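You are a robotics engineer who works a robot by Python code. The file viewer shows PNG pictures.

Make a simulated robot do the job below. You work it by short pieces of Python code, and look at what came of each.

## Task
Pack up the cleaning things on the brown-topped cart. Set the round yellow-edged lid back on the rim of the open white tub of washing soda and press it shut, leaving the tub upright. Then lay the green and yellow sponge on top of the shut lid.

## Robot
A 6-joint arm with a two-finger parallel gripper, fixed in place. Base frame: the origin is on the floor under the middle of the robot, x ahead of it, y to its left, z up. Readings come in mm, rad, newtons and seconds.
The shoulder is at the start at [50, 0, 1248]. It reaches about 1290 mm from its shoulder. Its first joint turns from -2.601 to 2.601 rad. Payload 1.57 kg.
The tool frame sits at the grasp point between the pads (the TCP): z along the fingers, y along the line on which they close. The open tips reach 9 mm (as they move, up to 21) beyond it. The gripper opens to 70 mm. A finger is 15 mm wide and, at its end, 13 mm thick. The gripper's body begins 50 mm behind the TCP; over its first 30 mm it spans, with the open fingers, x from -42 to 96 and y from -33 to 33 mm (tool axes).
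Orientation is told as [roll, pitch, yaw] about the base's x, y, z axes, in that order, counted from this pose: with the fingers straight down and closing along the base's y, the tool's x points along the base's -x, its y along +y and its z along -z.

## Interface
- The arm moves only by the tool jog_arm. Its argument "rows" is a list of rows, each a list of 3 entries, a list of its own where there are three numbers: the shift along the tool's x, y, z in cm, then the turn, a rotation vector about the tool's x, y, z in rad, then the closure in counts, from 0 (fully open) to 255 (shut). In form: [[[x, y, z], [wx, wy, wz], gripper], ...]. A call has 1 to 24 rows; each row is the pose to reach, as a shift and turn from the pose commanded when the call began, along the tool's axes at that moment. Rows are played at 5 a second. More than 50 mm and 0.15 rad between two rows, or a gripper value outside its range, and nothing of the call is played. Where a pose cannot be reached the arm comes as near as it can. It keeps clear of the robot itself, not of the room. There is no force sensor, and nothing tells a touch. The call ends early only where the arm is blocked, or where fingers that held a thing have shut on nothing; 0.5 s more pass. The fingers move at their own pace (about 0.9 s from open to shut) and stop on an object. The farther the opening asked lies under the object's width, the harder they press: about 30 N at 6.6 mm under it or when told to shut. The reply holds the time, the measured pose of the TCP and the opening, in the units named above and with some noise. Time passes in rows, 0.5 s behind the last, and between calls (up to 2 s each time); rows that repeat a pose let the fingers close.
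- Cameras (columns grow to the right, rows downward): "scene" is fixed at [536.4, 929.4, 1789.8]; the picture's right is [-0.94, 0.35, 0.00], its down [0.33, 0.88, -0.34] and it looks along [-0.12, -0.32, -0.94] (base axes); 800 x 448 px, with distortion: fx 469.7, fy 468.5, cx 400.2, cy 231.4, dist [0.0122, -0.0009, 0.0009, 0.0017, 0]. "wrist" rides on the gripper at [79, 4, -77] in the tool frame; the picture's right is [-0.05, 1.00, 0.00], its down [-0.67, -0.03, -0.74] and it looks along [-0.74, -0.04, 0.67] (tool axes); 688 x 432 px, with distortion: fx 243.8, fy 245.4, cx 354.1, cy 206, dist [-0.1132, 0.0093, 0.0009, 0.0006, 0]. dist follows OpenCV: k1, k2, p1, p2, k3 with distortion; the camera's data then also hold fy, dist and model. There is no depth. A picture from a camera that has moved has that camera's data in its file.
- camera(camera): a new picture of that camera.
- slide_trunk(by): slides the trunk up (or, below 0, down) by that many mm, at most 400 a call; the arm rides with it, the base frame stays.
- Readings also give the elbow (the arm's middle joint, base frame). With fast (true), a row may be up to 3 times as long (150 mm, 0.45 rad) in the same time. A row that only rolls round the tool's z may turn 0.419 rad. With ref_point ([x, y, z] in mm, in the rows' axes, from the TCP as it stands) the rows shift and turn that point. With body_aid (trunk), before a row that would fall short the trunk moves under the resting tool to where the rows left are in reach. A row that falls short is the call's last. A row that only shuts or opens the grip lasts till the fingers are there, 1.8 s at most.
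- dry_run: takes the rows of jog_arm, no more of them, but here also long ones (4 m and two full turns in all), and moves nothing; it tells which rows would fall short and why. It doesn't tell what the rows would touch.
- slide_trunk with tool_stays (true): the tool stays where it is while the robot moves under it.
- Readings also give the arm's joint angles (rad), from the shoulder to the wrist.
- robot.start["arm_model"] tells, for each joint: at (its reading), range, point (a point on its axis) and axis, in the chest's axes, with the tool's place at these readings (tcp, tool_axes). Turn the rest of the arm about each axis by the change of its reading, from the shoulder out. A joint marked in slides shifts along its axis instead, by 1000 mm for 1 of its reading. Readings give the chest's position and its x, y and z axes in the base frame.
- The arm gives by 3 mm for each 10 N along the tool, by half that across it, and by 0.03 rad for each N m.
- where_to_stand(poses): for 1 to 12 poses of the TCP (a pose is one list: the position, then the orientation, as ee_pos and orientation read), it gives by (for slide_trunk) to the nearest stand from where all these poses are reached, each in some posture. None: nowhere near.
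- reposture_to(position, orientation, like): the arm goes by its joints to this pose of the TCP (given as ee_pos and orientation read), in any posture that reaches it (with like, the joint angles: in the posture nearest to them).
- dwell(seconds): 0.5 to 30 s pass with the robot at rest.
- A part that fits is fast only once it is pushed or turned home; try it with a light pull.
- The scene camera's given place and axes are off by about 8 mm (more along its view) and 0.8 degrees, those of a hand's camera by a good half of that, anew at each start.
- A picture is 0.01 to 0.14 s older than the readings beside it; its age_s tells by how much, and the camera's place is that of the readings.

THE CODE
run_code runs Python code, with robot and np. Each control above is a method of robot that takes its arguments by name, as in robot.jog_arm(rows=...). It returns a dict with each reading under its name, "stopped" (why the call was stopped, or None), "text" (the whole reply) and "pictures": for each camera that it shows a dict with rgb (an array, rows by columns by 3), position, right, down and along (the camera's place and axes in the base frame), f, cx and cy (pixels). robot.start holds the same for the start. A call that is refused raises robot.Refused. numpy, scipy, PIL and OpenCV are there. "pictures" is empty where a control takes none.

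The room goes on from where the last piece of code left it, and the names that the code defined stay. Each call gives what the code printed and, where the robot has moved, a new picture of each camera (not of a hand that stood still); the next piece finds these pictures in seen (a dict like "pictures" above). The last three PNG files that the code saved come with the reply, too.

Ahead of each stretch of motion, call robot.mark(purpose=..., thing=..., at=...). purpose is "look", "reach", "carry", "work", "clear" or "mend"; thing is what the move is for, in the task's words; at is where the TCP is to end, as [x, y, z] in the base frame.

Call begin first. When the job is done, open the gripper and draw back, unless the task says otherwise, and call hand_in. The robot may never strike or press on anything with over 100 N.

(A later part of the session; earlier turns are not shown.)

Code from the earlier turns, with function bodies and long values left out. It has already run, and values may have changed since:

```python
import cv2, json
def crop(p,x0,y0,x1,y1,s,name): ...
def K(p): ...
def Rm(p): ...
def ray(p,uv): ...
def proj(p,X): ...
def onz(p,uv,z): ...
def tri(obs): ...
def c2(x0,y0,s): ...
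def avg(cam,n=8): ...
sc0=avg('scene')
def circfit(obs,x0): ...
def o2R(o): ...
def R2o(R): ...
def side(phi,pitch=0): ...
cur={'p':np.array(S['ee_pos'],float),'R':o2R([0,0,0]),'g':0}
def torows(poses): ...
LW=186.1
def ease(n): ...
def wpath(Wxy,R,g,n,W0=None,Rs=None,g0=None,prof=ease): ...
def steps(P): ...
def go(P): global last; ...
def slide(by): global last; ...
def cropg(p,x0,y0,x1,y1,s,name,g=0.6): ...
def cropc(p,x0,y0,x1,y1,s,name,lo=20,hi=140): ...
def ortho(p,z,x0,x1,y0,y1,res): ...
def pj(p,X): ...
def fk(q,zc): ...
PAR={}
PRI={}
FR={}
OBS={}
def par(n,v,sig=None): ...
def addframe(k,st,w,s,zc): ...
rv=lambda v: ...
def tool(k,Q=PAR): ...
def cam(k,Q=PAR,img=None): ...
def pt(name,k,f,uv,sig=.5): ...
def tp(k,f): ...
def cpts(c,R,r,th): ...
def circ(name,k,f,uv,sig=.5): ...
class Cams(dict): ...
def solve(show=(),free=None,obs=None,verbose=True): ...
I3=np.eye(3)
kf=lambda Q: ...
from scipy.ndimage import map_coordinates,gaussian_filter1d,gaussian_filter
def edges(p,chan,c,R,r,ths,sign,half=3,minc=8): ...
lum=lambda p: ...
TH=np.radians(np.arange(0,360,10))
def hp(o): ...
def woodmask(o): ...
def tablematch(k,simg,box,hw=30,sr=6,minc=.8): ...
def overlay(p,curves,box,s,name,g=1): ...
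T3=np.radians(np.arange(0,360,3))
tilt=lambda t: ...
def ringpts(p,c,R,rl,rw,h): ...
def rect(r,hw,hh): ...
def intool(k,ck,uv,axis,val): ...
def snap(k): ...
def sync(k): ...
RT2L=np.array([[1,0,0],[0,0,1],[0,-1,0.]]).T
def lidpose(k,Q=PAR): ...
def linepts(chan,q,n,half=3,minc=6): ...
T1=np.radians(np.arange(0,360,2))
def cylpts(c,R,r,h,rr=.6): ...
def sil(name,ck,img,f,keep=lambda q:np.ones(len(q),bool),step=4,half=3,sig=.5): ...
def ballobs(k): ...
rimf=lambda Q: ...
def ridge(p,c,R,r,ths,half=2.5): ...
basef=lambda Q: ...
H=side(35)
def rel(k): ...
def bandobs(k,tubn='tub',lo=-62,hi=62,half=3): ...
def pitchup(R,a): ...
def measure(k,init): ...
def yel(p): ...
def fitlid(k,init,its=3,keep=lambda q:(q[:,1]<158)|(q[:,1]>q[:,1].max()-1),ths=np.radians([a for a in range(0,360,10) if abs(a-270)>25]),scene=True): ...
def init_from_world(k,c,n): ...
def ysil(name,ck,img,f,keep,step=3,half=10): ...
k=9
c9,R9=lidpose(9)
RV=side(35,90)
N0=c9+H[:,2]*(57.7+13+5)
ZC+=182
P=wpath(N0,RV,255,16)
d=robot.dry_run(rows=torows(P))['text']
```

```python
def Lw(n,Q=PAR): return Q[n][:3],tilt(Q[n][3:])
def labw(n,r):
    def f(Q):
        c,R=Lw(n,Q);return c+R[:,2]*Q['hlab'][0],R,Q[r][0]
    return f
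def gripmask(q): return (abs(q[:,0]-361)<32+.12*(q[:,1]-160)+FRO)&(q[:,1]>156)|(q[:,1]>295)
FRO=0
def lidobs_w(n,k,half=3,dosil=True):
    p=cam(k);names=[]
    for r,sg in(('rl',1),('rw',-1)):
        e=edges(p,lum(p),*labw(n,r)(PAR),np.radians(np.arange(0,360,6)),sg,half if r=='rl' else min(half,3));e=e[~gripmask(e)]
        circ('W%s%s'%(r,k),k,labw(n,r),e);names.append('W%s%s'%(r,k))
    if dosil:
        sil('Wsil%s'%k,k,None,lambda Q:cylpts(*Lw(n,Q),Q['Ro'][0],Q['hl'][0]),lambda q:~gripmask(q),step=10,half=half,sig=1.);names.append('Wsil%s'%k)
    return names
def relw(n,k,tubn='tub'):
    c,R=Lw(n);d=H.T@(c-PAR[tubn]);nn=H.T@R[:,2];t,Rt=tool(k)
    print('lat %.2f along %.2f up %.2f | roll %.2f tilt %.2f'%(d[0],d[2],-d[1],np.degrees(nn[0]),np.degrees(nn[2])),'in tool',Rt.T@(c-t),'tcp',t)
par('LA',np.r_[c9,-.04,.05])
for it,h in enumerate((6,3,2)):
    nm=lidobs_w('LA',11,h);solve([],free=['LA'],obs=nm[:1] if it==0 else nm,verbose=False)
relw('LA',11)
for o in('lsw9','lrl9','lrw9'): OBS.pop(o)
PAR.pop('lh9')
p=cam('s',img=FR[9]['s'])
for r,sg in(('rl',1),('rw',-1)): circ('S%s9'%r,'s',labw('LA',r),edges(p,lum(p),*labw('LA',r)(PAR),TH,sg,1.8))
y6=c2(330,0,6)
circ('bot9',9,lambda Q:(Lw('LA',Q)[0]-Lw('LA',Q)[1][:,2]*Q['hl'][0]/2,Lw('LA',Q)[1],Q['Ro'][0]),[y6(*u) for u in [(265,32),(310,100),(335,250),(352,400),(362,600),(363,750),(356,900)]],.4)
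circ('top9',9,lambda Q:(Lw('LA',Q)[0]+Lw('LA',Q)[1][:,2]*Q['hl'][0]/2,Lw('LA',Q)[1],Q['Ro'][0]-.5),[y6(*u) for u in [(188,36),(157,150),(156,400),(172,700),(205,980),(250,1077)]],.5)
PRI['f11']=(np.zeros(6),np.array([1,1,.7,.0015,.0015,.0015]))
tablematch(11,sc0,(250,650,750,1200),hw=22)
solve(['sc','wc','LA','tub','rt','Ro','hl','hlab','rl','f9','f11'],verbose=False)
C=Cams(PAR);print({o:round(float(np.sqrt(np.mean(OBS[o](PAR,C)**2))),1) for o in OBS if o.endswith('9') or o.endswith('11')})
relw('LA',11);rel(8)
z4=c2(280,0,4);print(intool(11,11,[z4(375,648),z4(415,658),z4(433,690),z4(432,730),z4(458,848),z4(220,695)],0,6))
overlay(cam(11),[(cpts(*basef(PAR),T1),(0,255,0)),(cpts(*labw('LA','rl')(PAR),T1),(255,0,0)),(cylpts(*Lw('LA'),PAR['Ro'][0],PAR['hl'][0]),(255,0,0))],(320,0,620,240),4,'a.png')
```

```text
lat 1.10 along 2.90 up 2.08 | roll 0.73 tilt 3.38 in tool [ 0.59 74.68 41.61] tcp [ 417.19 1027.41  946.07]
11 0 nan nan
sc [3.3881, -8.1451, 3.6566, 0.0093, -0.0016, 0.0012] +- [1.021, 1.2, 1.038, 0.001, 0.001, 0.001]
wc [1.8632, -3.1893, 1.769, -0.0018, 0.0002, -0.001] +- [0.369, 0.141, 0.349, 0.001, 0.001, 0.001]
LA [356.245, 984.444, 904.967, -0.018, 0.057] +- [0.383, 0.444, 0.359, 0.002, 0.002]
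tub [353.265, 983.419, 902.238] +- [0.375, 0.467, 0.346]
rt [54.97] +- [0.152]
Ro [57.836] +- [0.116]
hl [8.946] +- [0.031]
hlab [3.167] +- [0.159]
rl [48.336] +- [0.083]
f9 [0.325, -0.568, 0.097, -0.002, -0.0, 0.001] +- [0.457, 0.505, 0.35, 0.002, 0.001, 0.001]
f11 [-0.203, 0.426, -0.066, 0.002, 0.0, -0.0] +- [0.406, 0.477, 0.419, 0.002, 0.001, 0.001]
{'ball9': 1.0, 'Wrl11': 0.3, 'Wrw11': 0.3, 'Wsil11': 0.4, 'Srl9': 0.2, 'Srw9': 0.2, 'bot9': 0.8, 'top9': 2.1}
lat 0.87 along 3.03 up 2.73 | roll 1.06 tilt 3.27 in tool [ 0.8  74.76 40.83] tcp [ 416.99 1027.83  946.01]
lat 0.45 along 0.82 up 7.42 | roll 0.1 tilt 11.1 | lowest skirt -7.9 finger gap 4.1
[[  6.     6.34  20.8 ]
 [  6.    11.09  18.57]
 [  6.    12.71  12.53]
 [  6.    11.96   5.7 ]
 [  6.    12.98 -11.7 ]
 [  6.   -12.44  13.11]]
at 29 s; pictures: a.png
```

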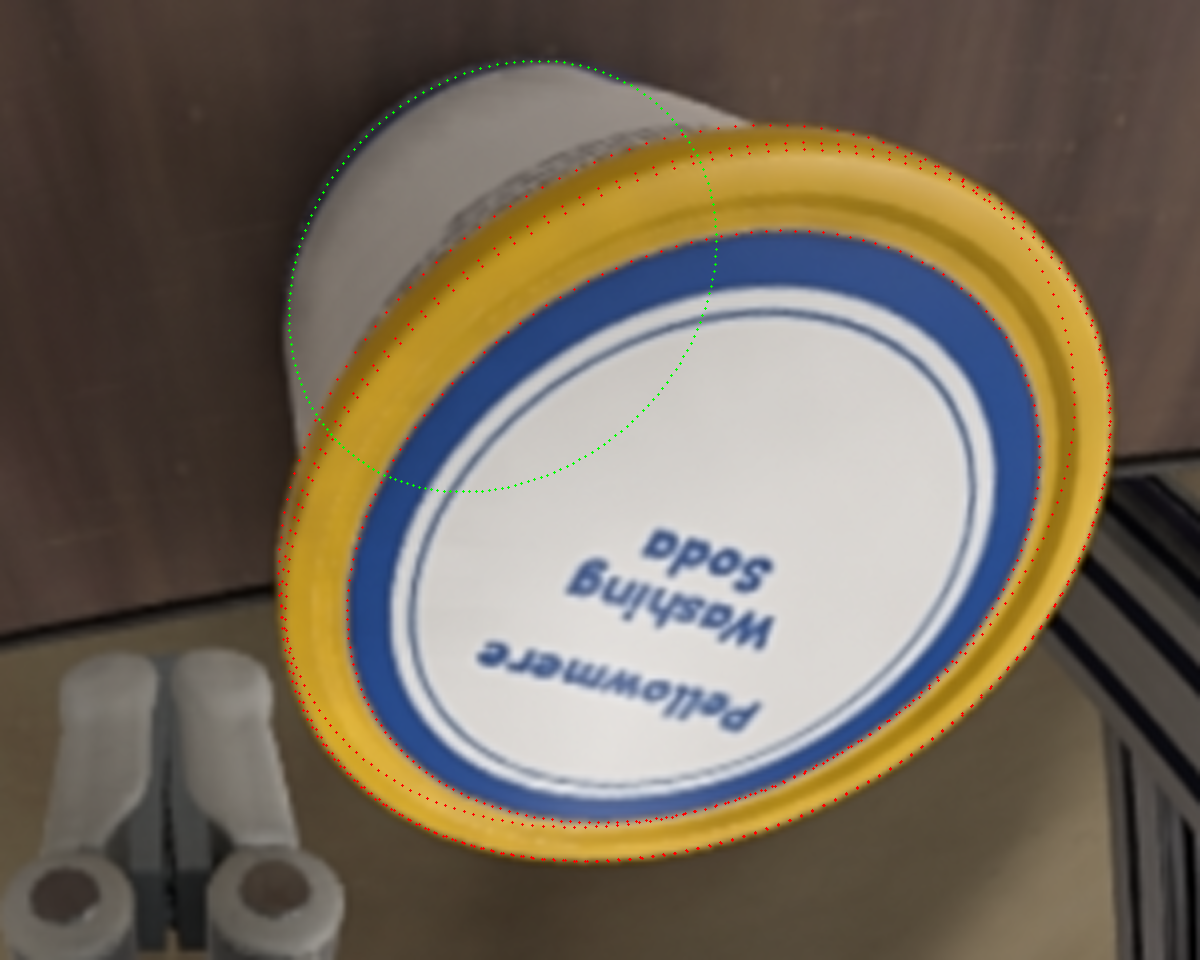

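```python
robot.mark(purpose='reach',thing='round yellow-edged lid',at=[417,1028,914])
slide(-32);ZC-=32
def wsnap(k):
    snap(k);PRI['f%s'%k]=(np.zeros(6),np.array([1,1,.7,.0015,.0015,.0015]))
wsnap(12)
for h in (5,2.5):
    nm=lidobs_w('LA',12,h);solve([],free=['f12'],obs=nm,verbose=h<3)
relw('LA',12)
t,Rt=tool(12);e=Rt.T@(PAR['LA'][:3]-t);gap=e[1]-58-12.8;print('gap',gap)
if 1.5<gap<6.5:
    sync(12);W=cur['W'].copy();R=cur['R']
    offs=[(0,gap*.6),(0,gap),(-.7,gap+1.5),(-1.3,gap+2.8),(-1.6,gap+3.6),(-1.6,gap+3.7),(-1.6,gap+1.2)]
    P=[(W+H[:,0]*a-H[:,2]*b+LW*R[:,2],R,255) for a,b in offs]
    robot.mark(purpose='work',thing='round yellow-edged lid',at=[float(x) for x in P[-1][0]])
    go(P);wsnap(13)
    cropg(FR[13]['w'],280,0,688,320,3,'a.png',.9)
```

```text
time: 29.6
ee_pos: [417.3, 1029.3, 913.6]
orientation: [-0.003, -0.002, 2.184]
opening: 0.0
joint angles: [-1.227, 0.0, 0.305, 0.305, 0.002, -1.567, -0.956]
elbow: [381.4, 930.8, 1100.9]
trunk travel left (down, up): [-596.0, 374.0]
chest position: [0.7, -0.3, 1100.2]
chest axes: [[1.0, 0.0, 0.0], [0.0, 1.0, 0.0], [0.0, 0.0, 1.0]]
stopped None cmd [ 418.2  1027.93  914.03]
12 [ 417.3 1029.3  913.6] [ 416.95 1028.89  914.67] [ 417.22 1026.73  913.96] [[-0.003, -0.002, 2.184], [-0.0019, -0.0039, 2.1818], [-0.0021, -0.0038, 2.1831]]
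{'Wrl12': 0.4, 'Wrw12': 0.4, 'Wsil12': 0.6}
lat 0.87 along 3.03 up 2.73 | roll 1.06 tilt 3.27 in tool [ 0.83 74.68  8.14] tcp [ 416.89 1027.97  913.45]
gap 3.8782964412635117
time: 31.2
ee_pos: [410.6, 1027.4, 914.9]
orientation: [-0.003, -0.002, 2.184]
opening: 0.0
joint angles: [-1.232, 0.0, 0.304, 0.304, 0.002, -1.567, -0.951]
elbow: [378.7, 930.5, 1097.8]
joints allow a turn about the tool's z of: [3.84, -1.92]
trunk travel left (down, up): [-596.0, 374.0]
chest position: [0.8, -0.1, 1100.2]
chest axes: [[1.0, 0.0, -0.0001], [0.0, 1.0, -0.0001], [0.0001, 0.0001, 1.0]]
stopped None cmd [ 411.81 1026.36  913.45] [-0.004, -0.006, 2.183]
13 [ 410.6 1027.4  914.9] [ 410.13 1026.68  914.27] [ 411.42 1026.67  913.96] [[-0.003, -0.002, 2.184], [-0.0024, -0.004, 2.1832], [-0.002, -0.0038, 2.1831]]
at 31 s; pictures: scene, wrist, a.png
```

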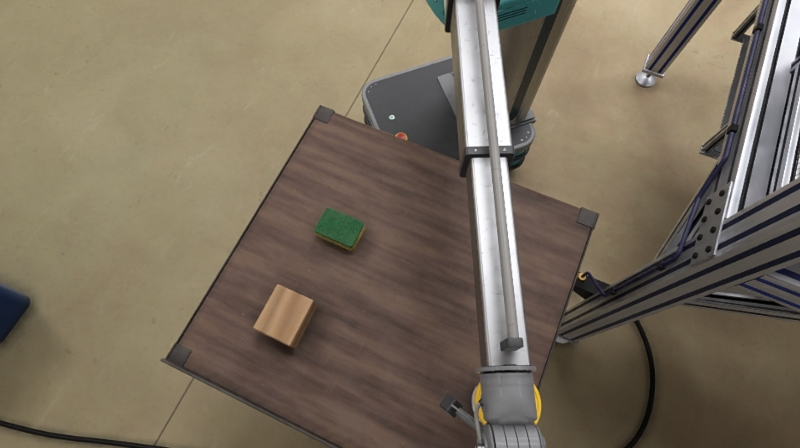

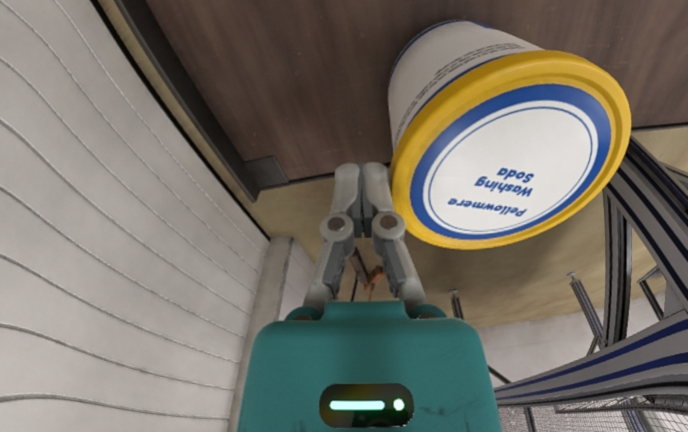

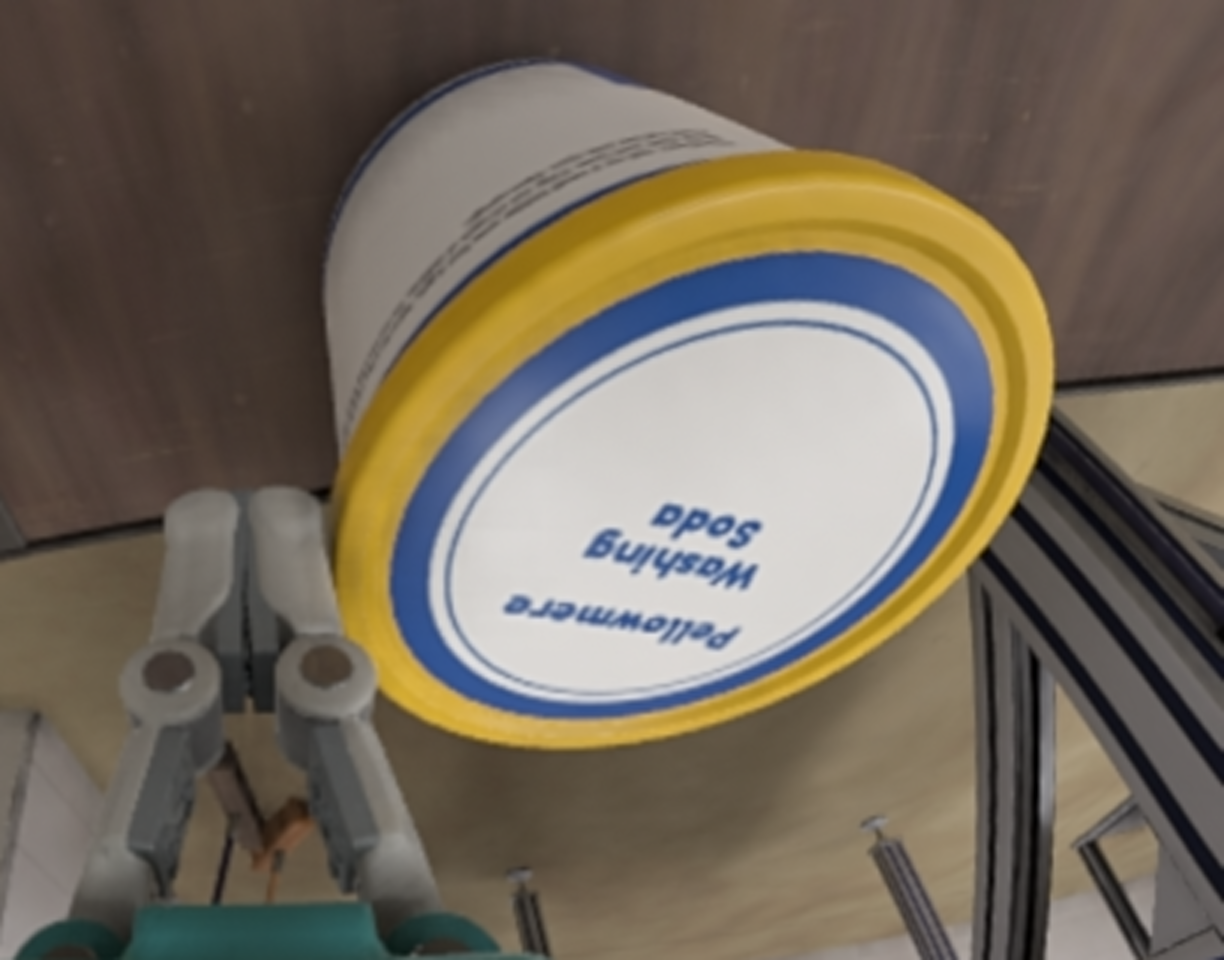

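```python
def tubsurf(p,uv):
    d=np.atleast_2d(ray(p,uv));out=[]
    ts_=np.arange(60,600,.1)
    for dd in d:
        X=p['position']+ts_[:,None]*dd;r=np.interp(X[:,2],[PAR['zb'][0],PAR['band'][3]],[PAR['rb'][0],PAR['band'][2]])
        m=(np.hypot(*(X[:,:2]-PAR['tub'][:2]).T)<r)&(X[:,2]>PAR['zb'][0])&(X[:,2]<886)
        out.append(X[m.argmax()] if m.any() else [np.nan]*3)
    return np.array(out)
def track(ka,kb,maskfn,surf,name,n=60,win=21):
    A,B=cam(ka),cam(kb);ga,gb=lum(A),lum(B)
    def nrm(g): h=np.log(g+5);return np.clip(128+(h-gaussian_filter(h,6))*(900 if surf=='table' else 250),0,255).astype(np.uint8)
    ga,gb=nrm(ga),nrm(gb);m=maskfn(A).astype(np.uint8)
    q=cv2.goodFeaturesToTrack(ga,n,.05,10,mask=m,blockSize=7).reshape(-1,2)
    X=onz(A,q,PAR['tz'][0]) if surf=='table' else tubsurf(A,q);ok=np.isfinite(X[:,0]);q,X=q[ok],X[ok]
    q0=pj(B,X).astype(np.float32);q1,st,err=cv2.calcOpticalFlowPyrLK(ga,gb,q.astype(np.float32),q0.copy(),winSize=(win,win),maxLevel=0,flags=cv2.OPTFLOW_USE_INITIAL_FLOW)
    ok=(st[:,0]>0)&(np.linalg.norm(q1-q0,axis=1)<5);print(name,ok.sum(),np.median((q1-q0)[ok],0),np.std((q1-q0)[ok],0))
    X=X[ok];pt(name,kb,lambda Q:X,q1[ok],.4)
tabm=lambda A:cv2.erode(woodmask(A['rgbf'].astype(np.float32)).astype(np.uint8),np.ones((27,27)))*(np.arange(432)[:,None]<150)*(np.arange(432)[:,None]>12)
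def tubm(A):
    m=np.zeros((432,688),np.uint8);d=A['position']-PAR['tub'];a0=np.arctan2(d[1],d[0]);th=a0+np.radians(np.arange(-35,36,5))
    q=np.vstack([pj(A,cpts(np.r_[PAR['tub'][:2],872],I3,52.5,th)),pj(A,cpts(np.r_[PAR['tub'][:2],820],I3,49.5,th[::-1]))]);cv2.fillPoly(m,[q.astype(np.int32)],1);return m
track(12,13,tabm,'table','trk13');solve(['f13'],free=['f13'],obs=['trk13'])
track(12,13,tubm,'tub','trt13',win=9)
par('LB',np.r_[PAR['tub']+[0,0,1],0,0.02])
for it,h in enumerate((8,4,2.5,2)):
    nm=lidobs_w('LB',13,h);solve([],free=['LB'],obs=nm[:1] if it==0 else nm,verbose=it==3)
relw('LB',13)
overlay(cam(13),[(cpts(*basef(PAR),T1),(0,255,0)),(cpts(np.r_[PAR['tub'][:2],PAR['band'][3]],I3,PAR['band'][2],T1),(0,255,0)),(cpts(*labw('LB','rl')(PAR),T1),(255,0,0)),(cylpts(*Lw('LB'),PAR['Ro'][0],PAR['hl'][0]),(255,0,0))],(320,0,650,260),4,'a.png')
```

```text
trk13 41 [-0.33  0.89] [0.52 0.15]
{'trk13': 0.3}
f13 [-0.102, -0.634, -0.929, 0.001, -0.001, -0.0] +- [0.163, 0.181, 0.143, 0.001, 0.001, 0.0]
Traceback (most recent call last):
  File "code35", line 23, in <module>
    track(12,13,tubm,'tub','trt13',win=9)
    ~~~~~^^^^^^^^^^^^^^^^^^^^^^^^^^^^^^^^
  File "code35", line 13, in track
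    q=cv2.goodFeaturesToTrack(ga,n,.05,10,mask=m,blockSize=7).reshape(-1,2)
      ^^^^^^^^^^^^^^^^^^^^^^^^^^^^^^^^^^^^^^^^^^^^^^^^^^^^^^^^^^^^^^^
AttributeError: 'NoneType' object has no attribute 'reshape'
at 31 s; pictures: none, as the robot has not moved
```

```python
par('LB',np.r_[PAR['tub']+[0,0,1],0,0.02])
for it,h in enumerate((8,4,2.5,2)):
    nm=lidobs_w('LB',13,h);solve([],free=['LB'],obs=nm[:1] if it==0 else nm,verbose=it==3)
relw('LB',13)
for k,n,f in((12,'LA','a.png'),(13,'LB','b.png')):
    overlay(cam(k),[(cpts(*basef(PAR),T1),(0,255,0)),(cpts(np.r_[PAR['tub'][:2],PAR['band'][3]],I3,PAR['band'][2],T1),(0,255,0)),(cpts(*labw(n,'rl')(PAR),T1),(255,0,0)),(cylpts(*Lw(n),PAR['Ro'][0],PAR['hl'][0]),(255,0,0))],(320,0,650,260),4,f)
```

```text
{'Wrl13': 0.4, 'Wrw13': 0.5, 'Wsil13': 0.5}
lat -0.58 along 0.29 up -0.27 | roll -0.01 tilt -0.05 in tool [ 1.43 71.43 11.08] tcp [ 410.79 1026.22  913.34]
at 31 s; pictures: a.png, b.png
```

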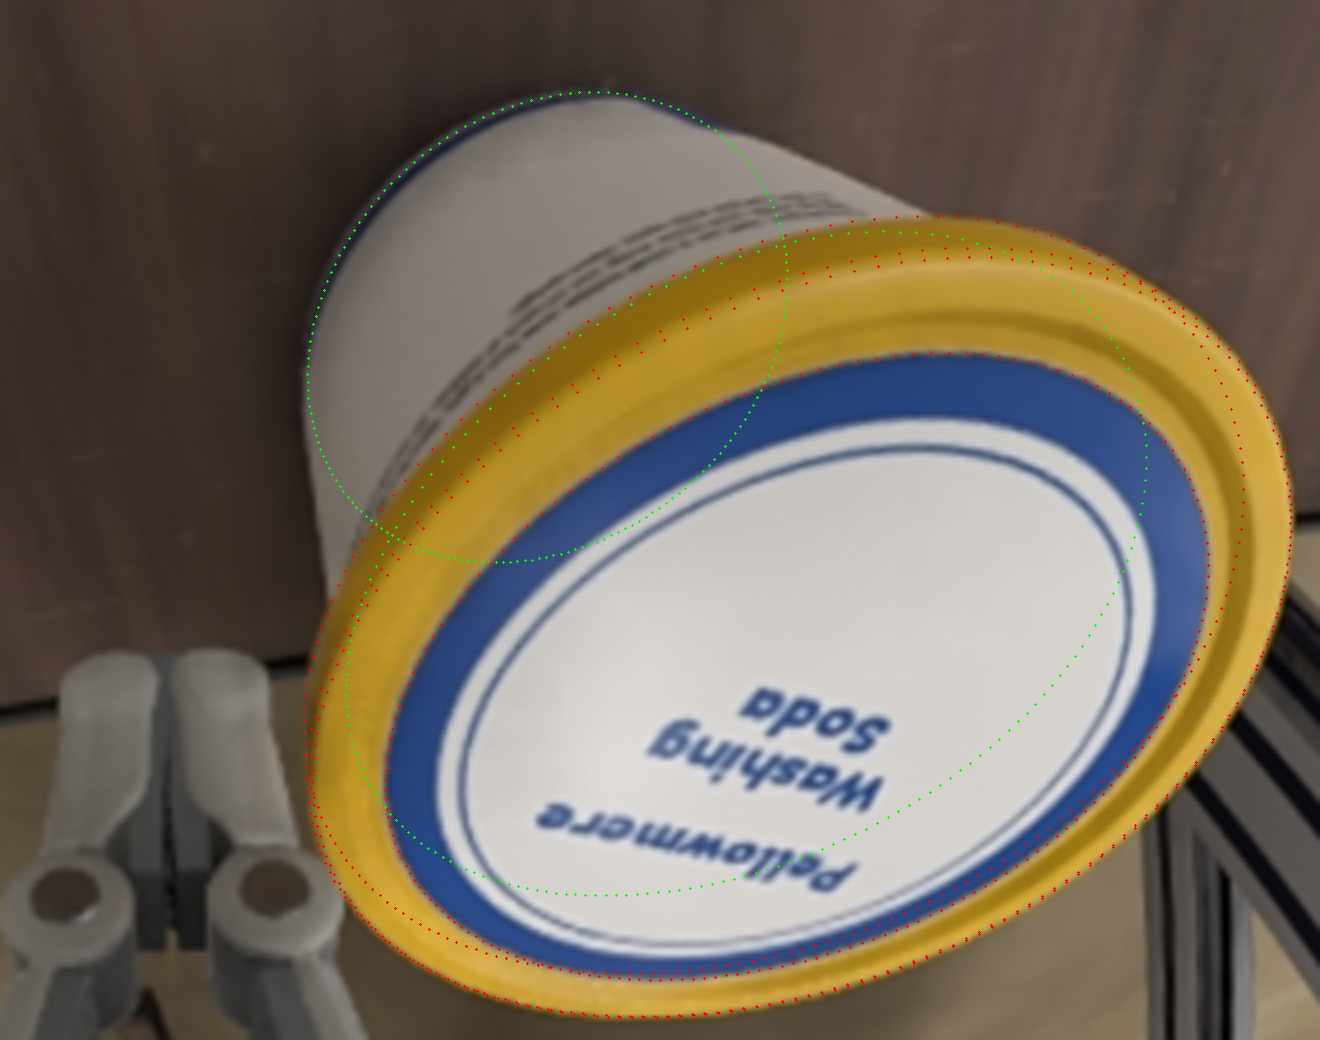

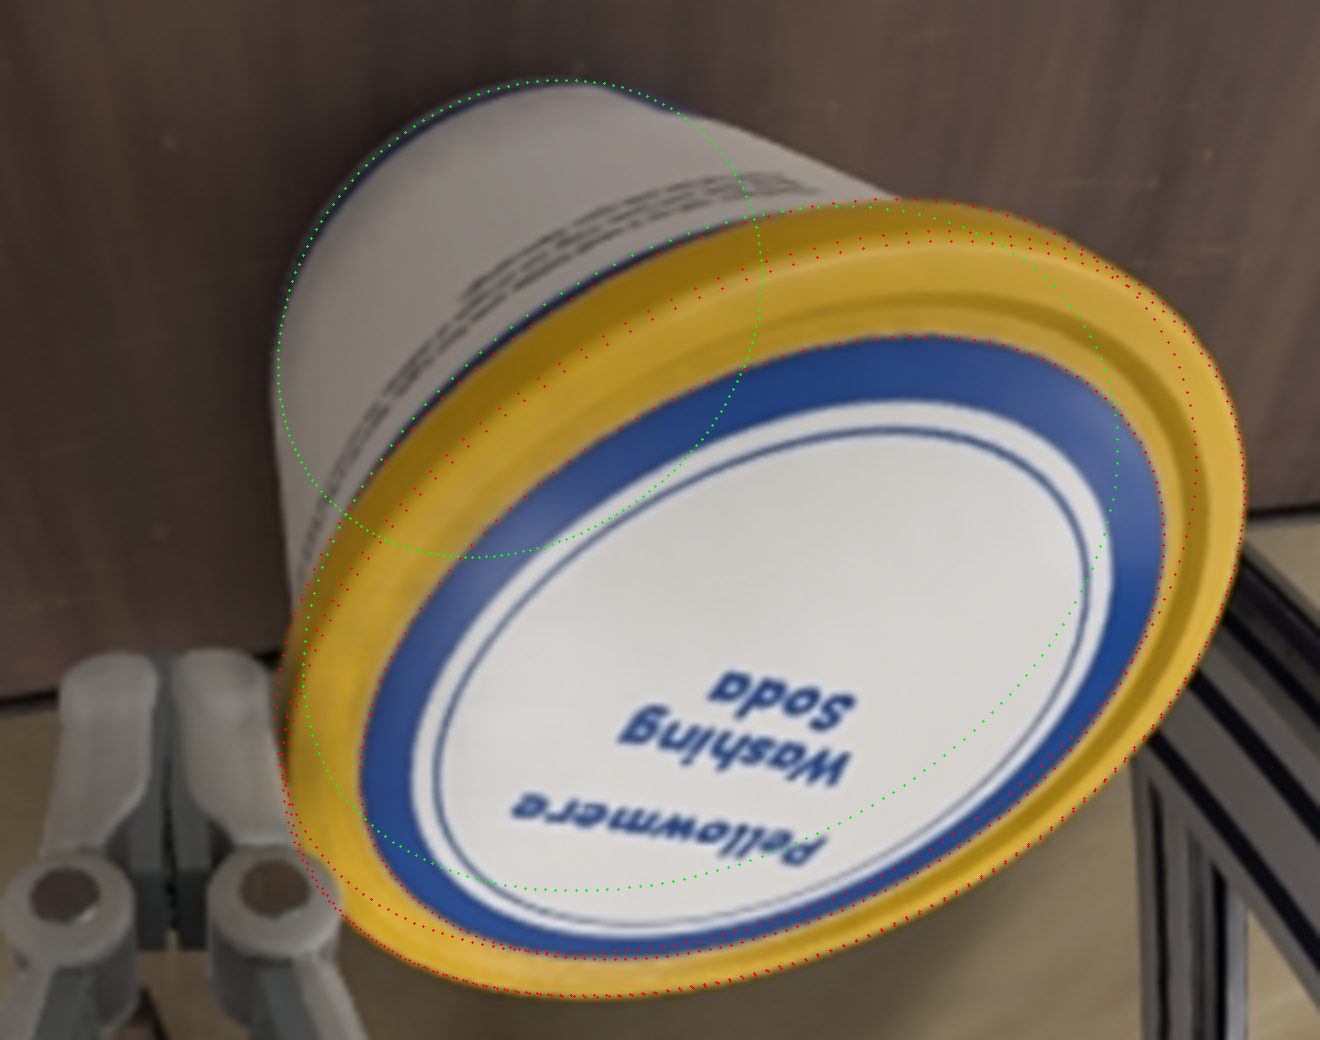

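```python
LC=PAR['LB'][:3].copy()
robot.mark(purpose='reach',thing='round yellow-edged lid',at=[float(LC[0]),float(LC[1]),936.])
slide(23);ZC+=23
cur['p'],cur['R']=tool(13);cur['p']=cur['p']+[0,0,23];cur['W']=cur['p']-LW*cur['R'][:,2]
P=wpath(LC,RV,255,6);print(steps(P))
go(P);wsnap(14)
for h in (6,3,2):
    nm=lidobs_w('LB',14,h);solve([],free=['f14'],obs=nm,verbose=h<3)
relw('LB',14);print(PAR['f14'])
overlay(cam(14),[(cpts(*basef(PAR),T1),(0,255,0)),(cpts(*labw('LB','rl')(PAR),T1),(255,0,0)),(cylpts(*Lw('LB'),PAR['Ro'][0],PAR['hl'][0]),(255,0,0))],(200,0,520,280),4,'a.png')
```

```text
time: 32.2
ee_pos: [411.6, 1025.9, 936.9]
orientation: [-0.003, -0.002, 2.184]
opening: 0.0
joint angles: [-1.232, 0.0, 0.304, 0.304, 0.002, -1.567, -0.953]
elbow: [379.5, 933.3, 1121.5]
trunk travel left (down, up): [-619.0, 351.0]
chest position: [-0.0, -0.1, 1123.4]
chest axes: [[1.0, 0.0, 0.0], [0.0, 1.0, -0.0001], [0.0, 0.0001, 1.0]]
stopped None cmd [ 411.81 1026.36  936.45]
(np.float64(17.18864195329935), 0.0013874156405329777)
time: 34.0
ee_pos: [353.3, 983.1, 936.4]
orientation: [0.006, 0.002, 2.183]
opening: 0.0
joint angles: [-1.271, 0.0, 0.276, 0.276, 0.002, -1.576, -0.913]
elbow: [326.6, 891.2, 1125.8]
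joints allow a turn about the tool's z of: [3.84, -2.094]
trunk travel left (down, up): [-619.0, 351.0]
chest position: [-0.0, -0.1, 1123.4]
chest axes: [[1.0, 0.0, 0.0], [0.0, 1.0, -0.0001], [0.0, 0.0001, 1.0]]
stopped None cmd [353.17 984.06 936.34] [0.0, 0.0, 2.182]
14 [353.3 983.1 936.4] [353.23 984.5  937.54] [354.08 984.88 936.96] [[0.006, 0.002, 2.183], [0.0034, 0.0016, 2.1856], [0.0052, 0.0016, 2.1841]]
{'Wrl14': 0.4, 'Wrw14': 0.4, 'Wsil14': 0.3}
lat -0.58 along 0.29 up -0.27 | roll -0.01 tilt -0.05 in tool [-1.07 -0.12 34.56] tcp [353.79 983.24 936.53]
[ 0.12 -1.1  -0.44  0.    0.   -0.  ]
at 34 s; pictures: scene, wrist, a.png
```

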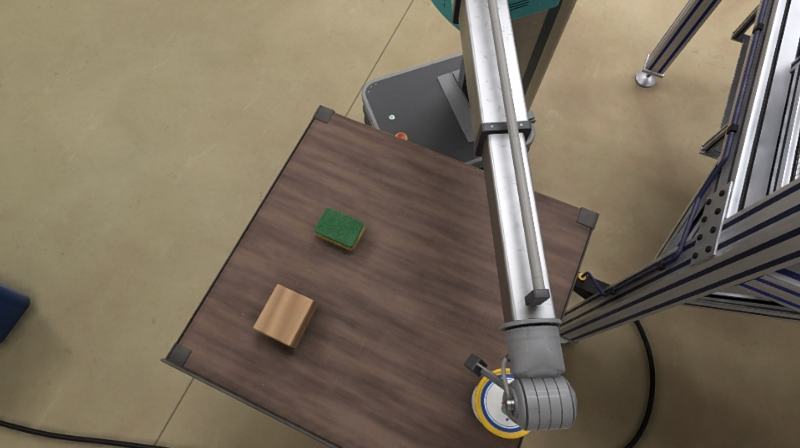

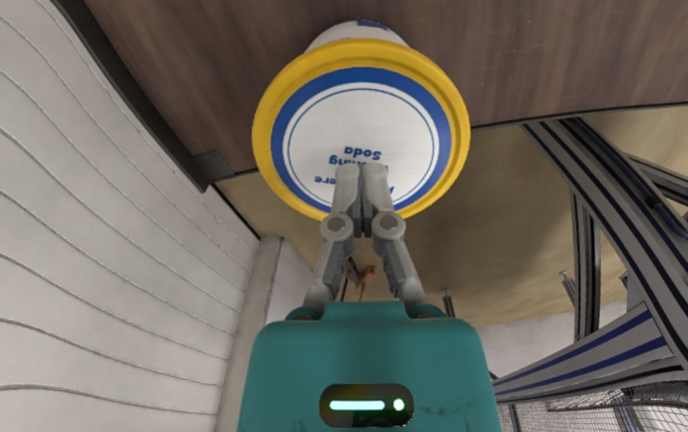

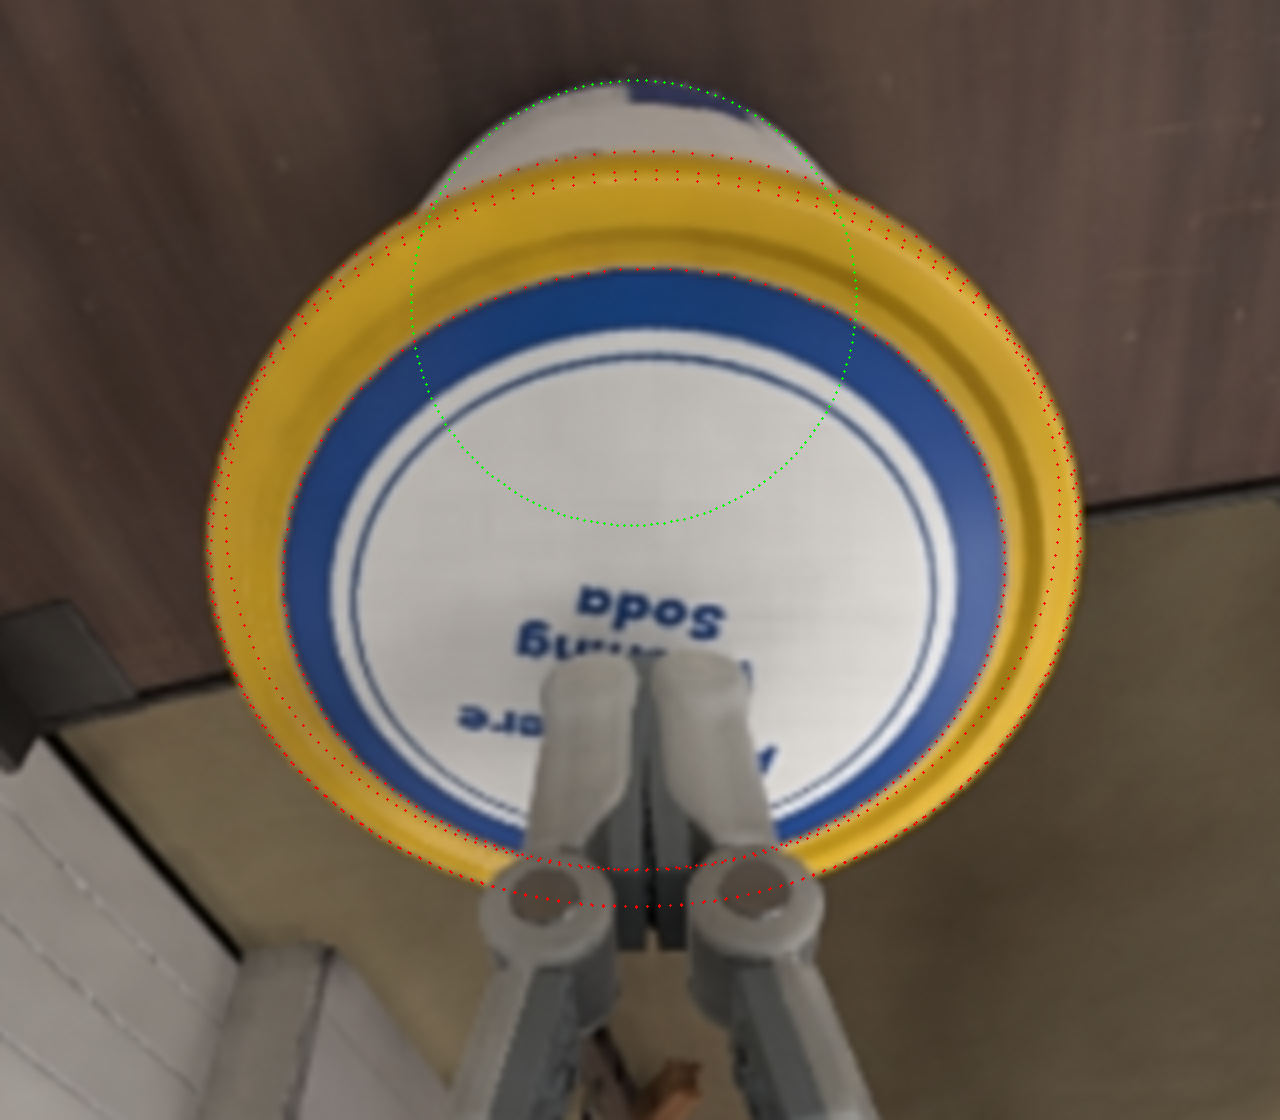

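```python
robot.mark(purpose='work',thing='round yellow-edged lid',at=[float(LC[0]),float(LC[1]),924.])
slide(-21);ZC-=21
wsnap(15)
cropg(FR[15]['w'],200,0,520,280,4,'a.png',1)
```

```text
time: 35.1
ee_pos: [354.4, 983.4, 924.4]
orientation: [-0.003, -0.003, 2.183]
opening: 0.0
joint angles: [-1.271, 0.0, 0.276, 0.276, 0.002, -1.573, -0.915]
elbow: [325.4, 892.3, 1105.6]
trunk travel left (down, up): [-602.0, 368.0]
chest position: [-1.8, -4.6, 1106.6]
chest axes: [[1.0, 0.0, 0.0016], [0.0, 1.0, 0.0041], [-0.0016, -0.0041, 1.0]]
stopped: the arm was blocked; the commanded pose is now the measured one
stopped the arm was blocked; the commanded pose is now the measured one cmd [353.17 984.06 915.34]
15 [354.4 983.4 924.4] [354.04 983.95 925.62] [354.25 985.41 915.96] [[-0.003, -0.003, 2.183], [-0.0015, -0.0014, 2.1832], [0.0029, -0.0002, 2.1861]]
at 35 s; pictures: scene, wrist, a.png
```

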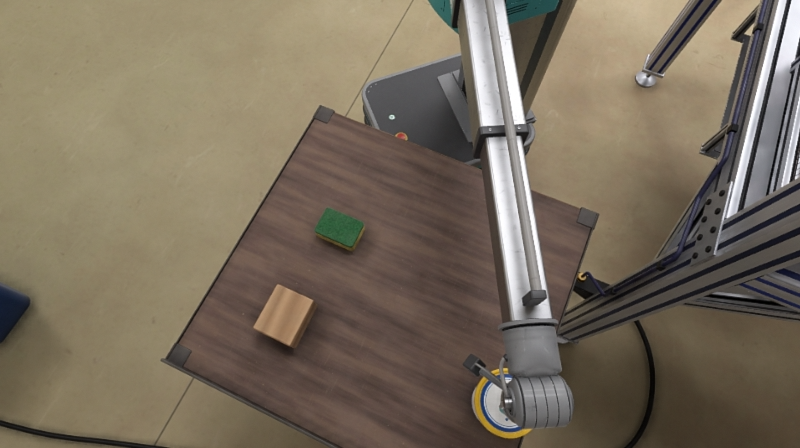

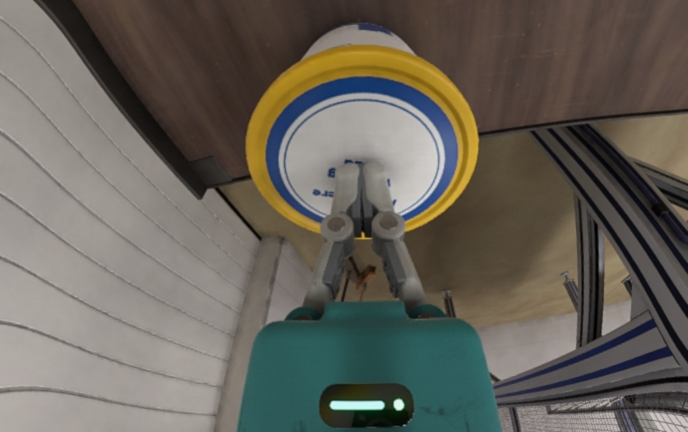

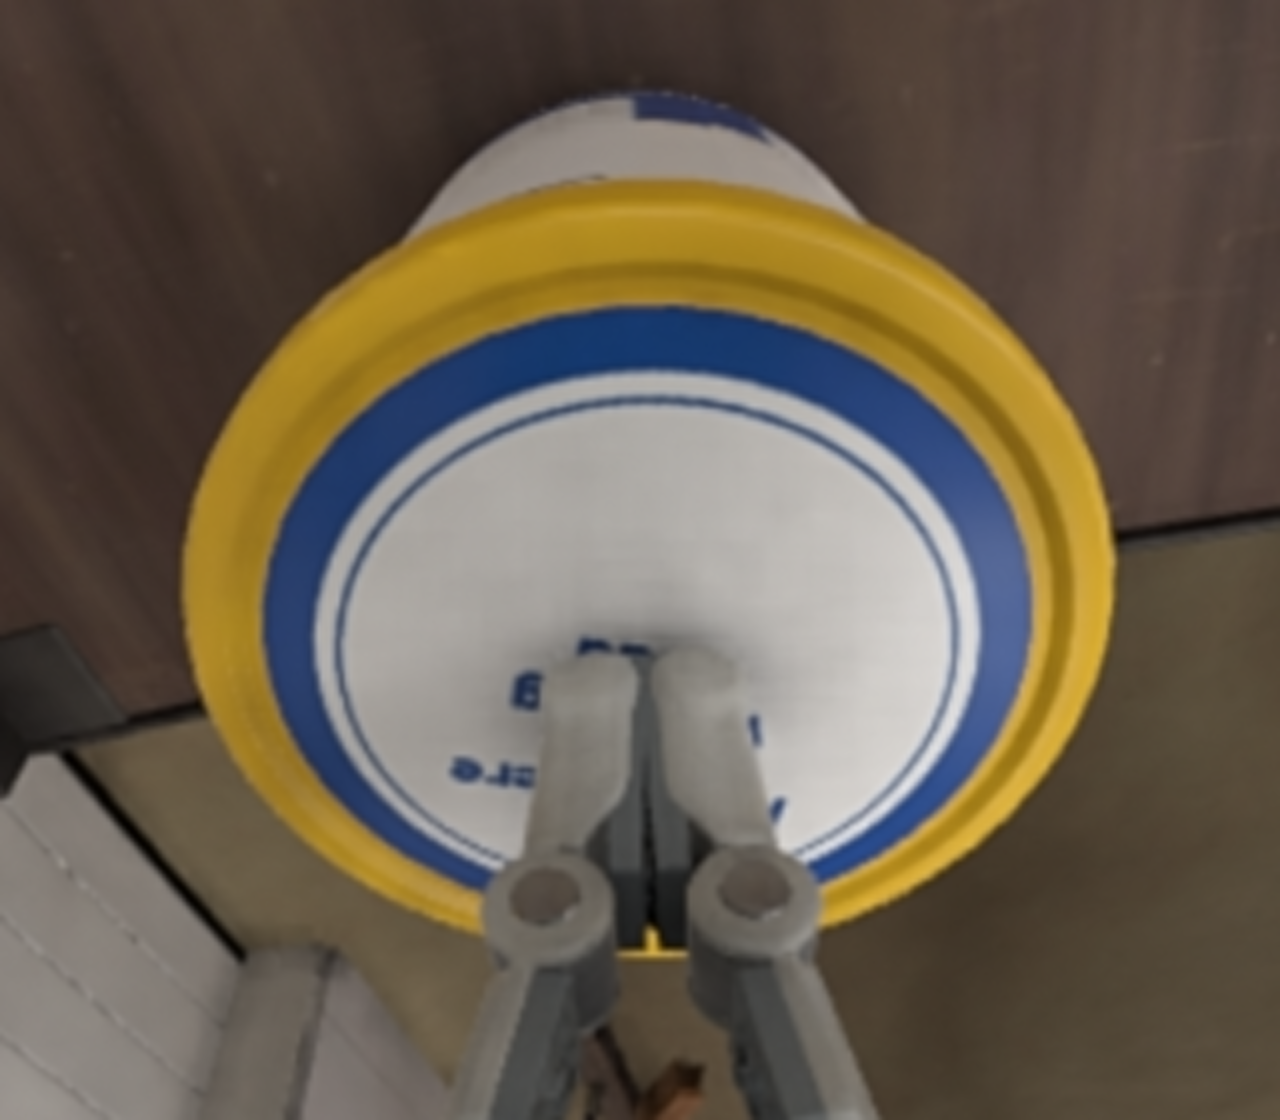

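```python
ZC+=4
FR[15]['p']=np.array([354.1,983.5,924.9]);FR[15]['R']=o2R([-.002,-.002,2.1835]);PRI['f15']=(np.zeros(6),np.array([1.5,1.5,1.5,.002,.002,.002]))
def tabm2(A):
    return cv2.erode(woodmask(A['rgbf'].astype(np.float32)).astype(np.uint8),np.ones((27,27)))*(np.arange(432)[:,None]<150)*(np.arange(432)[:,None]>12)
for it in range(2):
    track(14,15,tabm2,'table','trk15');solve(['f15'],free=['f15'],obs=['trk15'])
par('LC',PAR['LB']-[0,0,1,0,0])
for it,h in enumerate((5,3,2)):
    nm=lidobs_w('LC',15,h);solve([],free=['LC'],obs=nm,verbose=it==2)
relw('LB',14);relw('LC',15)
# scene camera cross-check
for k,n in((14,'LB'),(15,'LC')):
    overlay(cam('s',img=FR[k]['s']),[(cpts(*labw('LB','rl')(PAR),T3),(255,0,0))],(460,360,540,448),8,'s%d.png'%k)
overlay(cam(15),[(cpts(*basef(PAR),T1),(0,255,0)),(cpts(*labw('LB','rl')(PAR),T1),(255,0,0))],(200,0,520,280),4,'a.png')
```

```text
trk15 60 [-0.42  0.83] [0.19 0.27]
{'trk15': 0.5}
f15 [-0.091, -0.656, -0.54, -0.0, -0.0, 0.0] +- [0.183, 0.204, 0.098, 0.001, 0.001, 0.0]
trk15 60 [ 0.01 -0.02] [0.15 0.26]
{'trk15': 0.5}
f15 [-0.089, -0.657, -0.54, -0.0, -0.0, 0.0] +- [0.183, 0.204, 0.098, 0.001, 0.001, 0.0]
{'Wrl15': 0.4, 'Wrw15': 0.6, 'Wsil15': 0.4}
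lat -0.58 along 0.29 up -0.27 | roll -0.01 tilt -0.05 in tool [-1.07 -0.12 34.56] tcp [353.79 983.24 936.53]
lat -0.13 along 0.28 up -1.48 | roll -0.13 tilt -0.07 in tool [-0.99  0.05 23.61] tcp [354.01 982.84 924.36]
at 35 s; pictures: s14.png, s15.png, a.png
```

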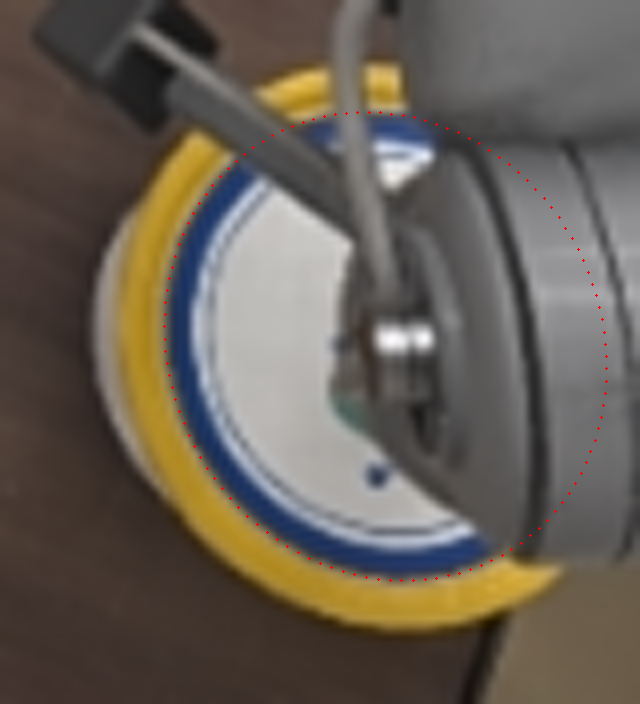

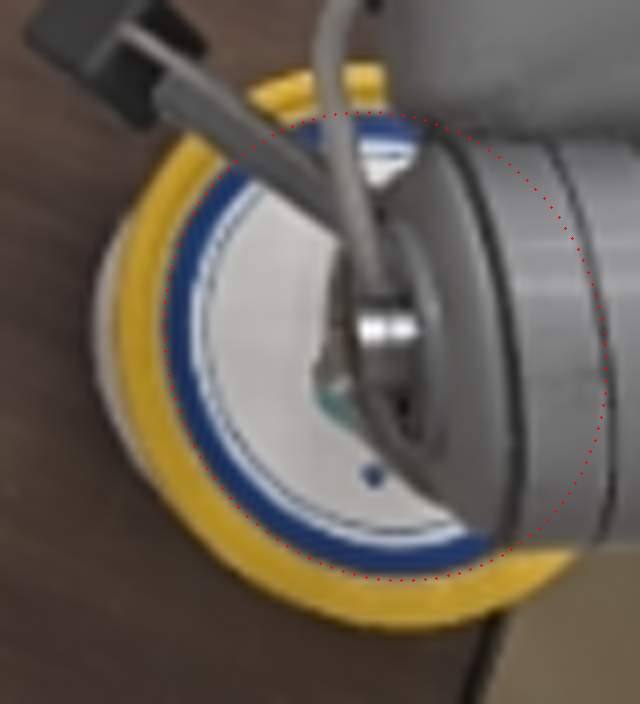

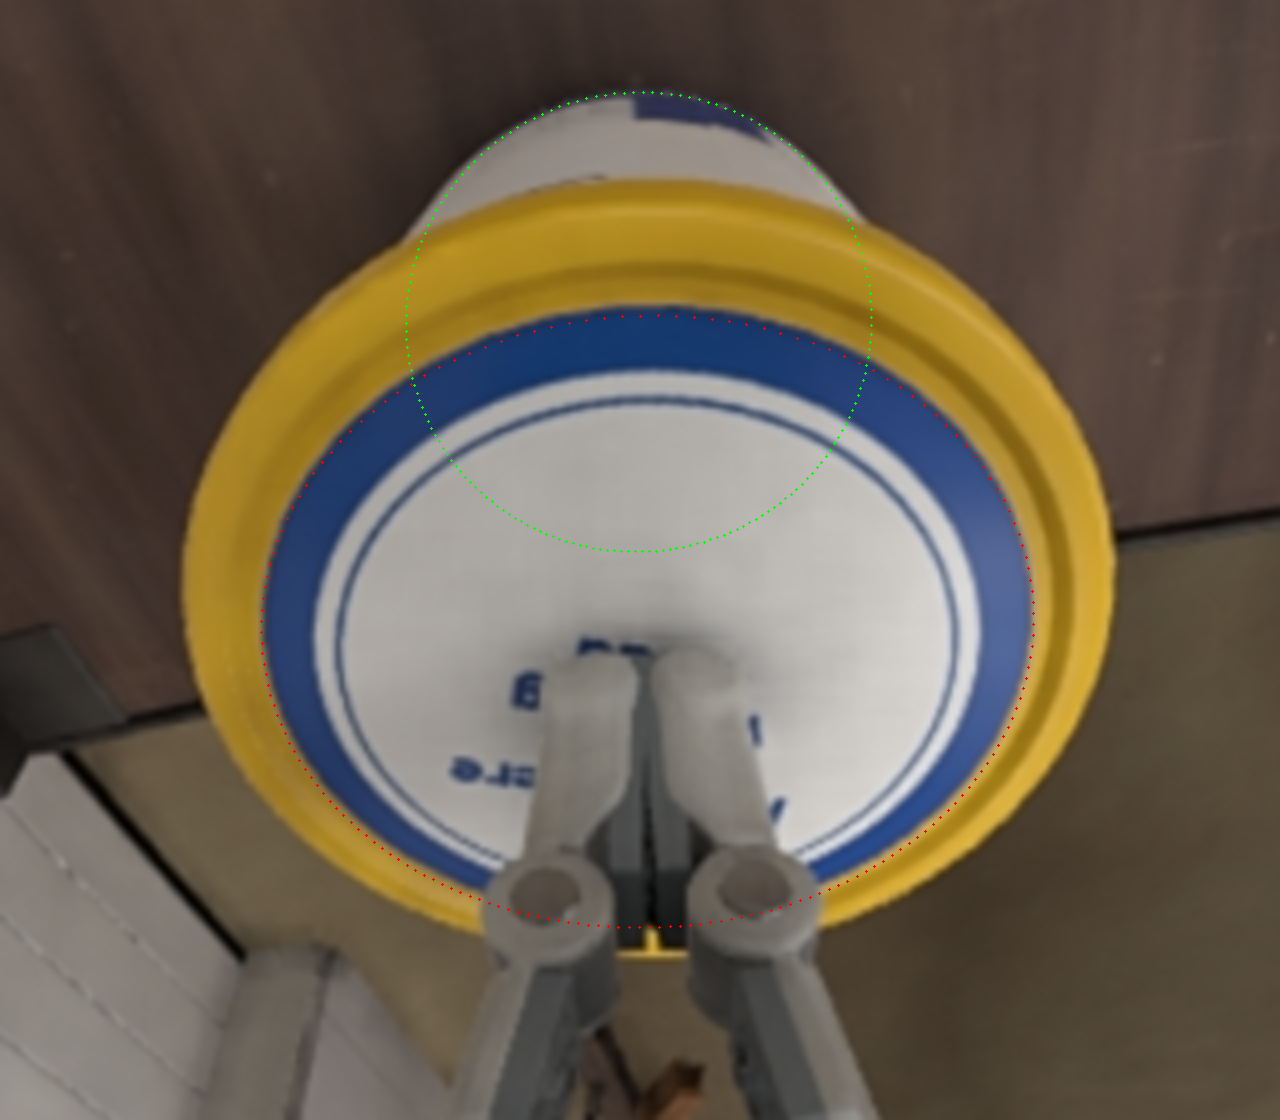

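```python
robot.mark(purpose='clear',thing='round yellow-edged lid',at=[float(LC[0]),float(LC[1]),937.])
slide(17);ZC+=17
wsnap(16)
for it in range(2):
    track(14,16,tabm2,'table','trk16');solve(['f16'],free=['f16'],obs=['trk16'])
par('LD',PAR['LC'])
for it,h in enumerate((5,3,2)):
    nm=lidobs_w('LD',16,h);solve([],free=['LD'],obs=nm,verbose=it==2)
relw('LB',14);relw('LC',15);relw('LD',16)
overlay(cam(16),[(cpts(*basef(PAR),T1),(0,255,0)),(cpts(*labw('LB','rl')(PAR),T1),(255,0,0))],(200,0,520,280),4,'a.png')
```

```text
time: 36.0
ee_pos: [356.2, 987.5, 936.6]
orientation: [0.003, 0.0, 2.183]
opening: 0.0
joint angles: [-1.271, 0.0, 0.276, 0.276, 0.002, -1.573, -0.915]
elbow: [326.2, 890.3, 1126.2]
trunk travel left (down, up): [-619.0, 351.0]
chest position: [0.2, -0.4, 1122.9]
chest axes: [[1.0, 0.0, 0.0001], [0.0, 1.0, 0.0001], [-0.0001, -0.0001, 1.0]]
stopped None cmd [353.17 984.06 932.34]
16 [356.2 987.5 936.6] [354.49 985.84 936.82] [354.25 985.41 936.96] [[0.003, 0.0, 2.183], [0.0019, -0.001, 2.1831], [0.0029, -0.0002, 2.1861]]
trk16 60 [1.28 0.42] [0.44 0.26]
{'trk16': 0.4}
f16 [0.567, 0.326, -0.817, 0.001, -0.001, -0.0] +- [0.179, 0.193, 0.102, 0.001, 0.001, 0.0]
trk16 60 [0.01 0.01] [0.09 0.22]
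{'trk16': 0.4}
f16 [0.567, 0.326, -0.816, 0.001, -0.001, -0.0] +- [0.179, 0.193, 0.102, 0.001, 0.001, 0.0]
{'Wrl16': 0.3, 'Wrw16': 0.4, 'Wsil16': 0.3}
lat -0.58 along 0.29 up -0.27 | roll -0.01 tilt -0.05 in tool [-1.07 -0.12 34.56] tcp [353.79 983.24 936.53]
lat -0.13 along 0.28 up -1.48 | roll -0.13 tilt -0.07 in tool [-0.99  0.05 23.61] tcp [354.01 982.84 924.36]
lat -0.59 along 0.96 up -1.42 | roll -0.11 tilt -0.10 in tool [ 0.64  2.4  35.21] tcp [355.36 986.37 936.02]
at 36 s; pictures: scene, wrist, a.png
```

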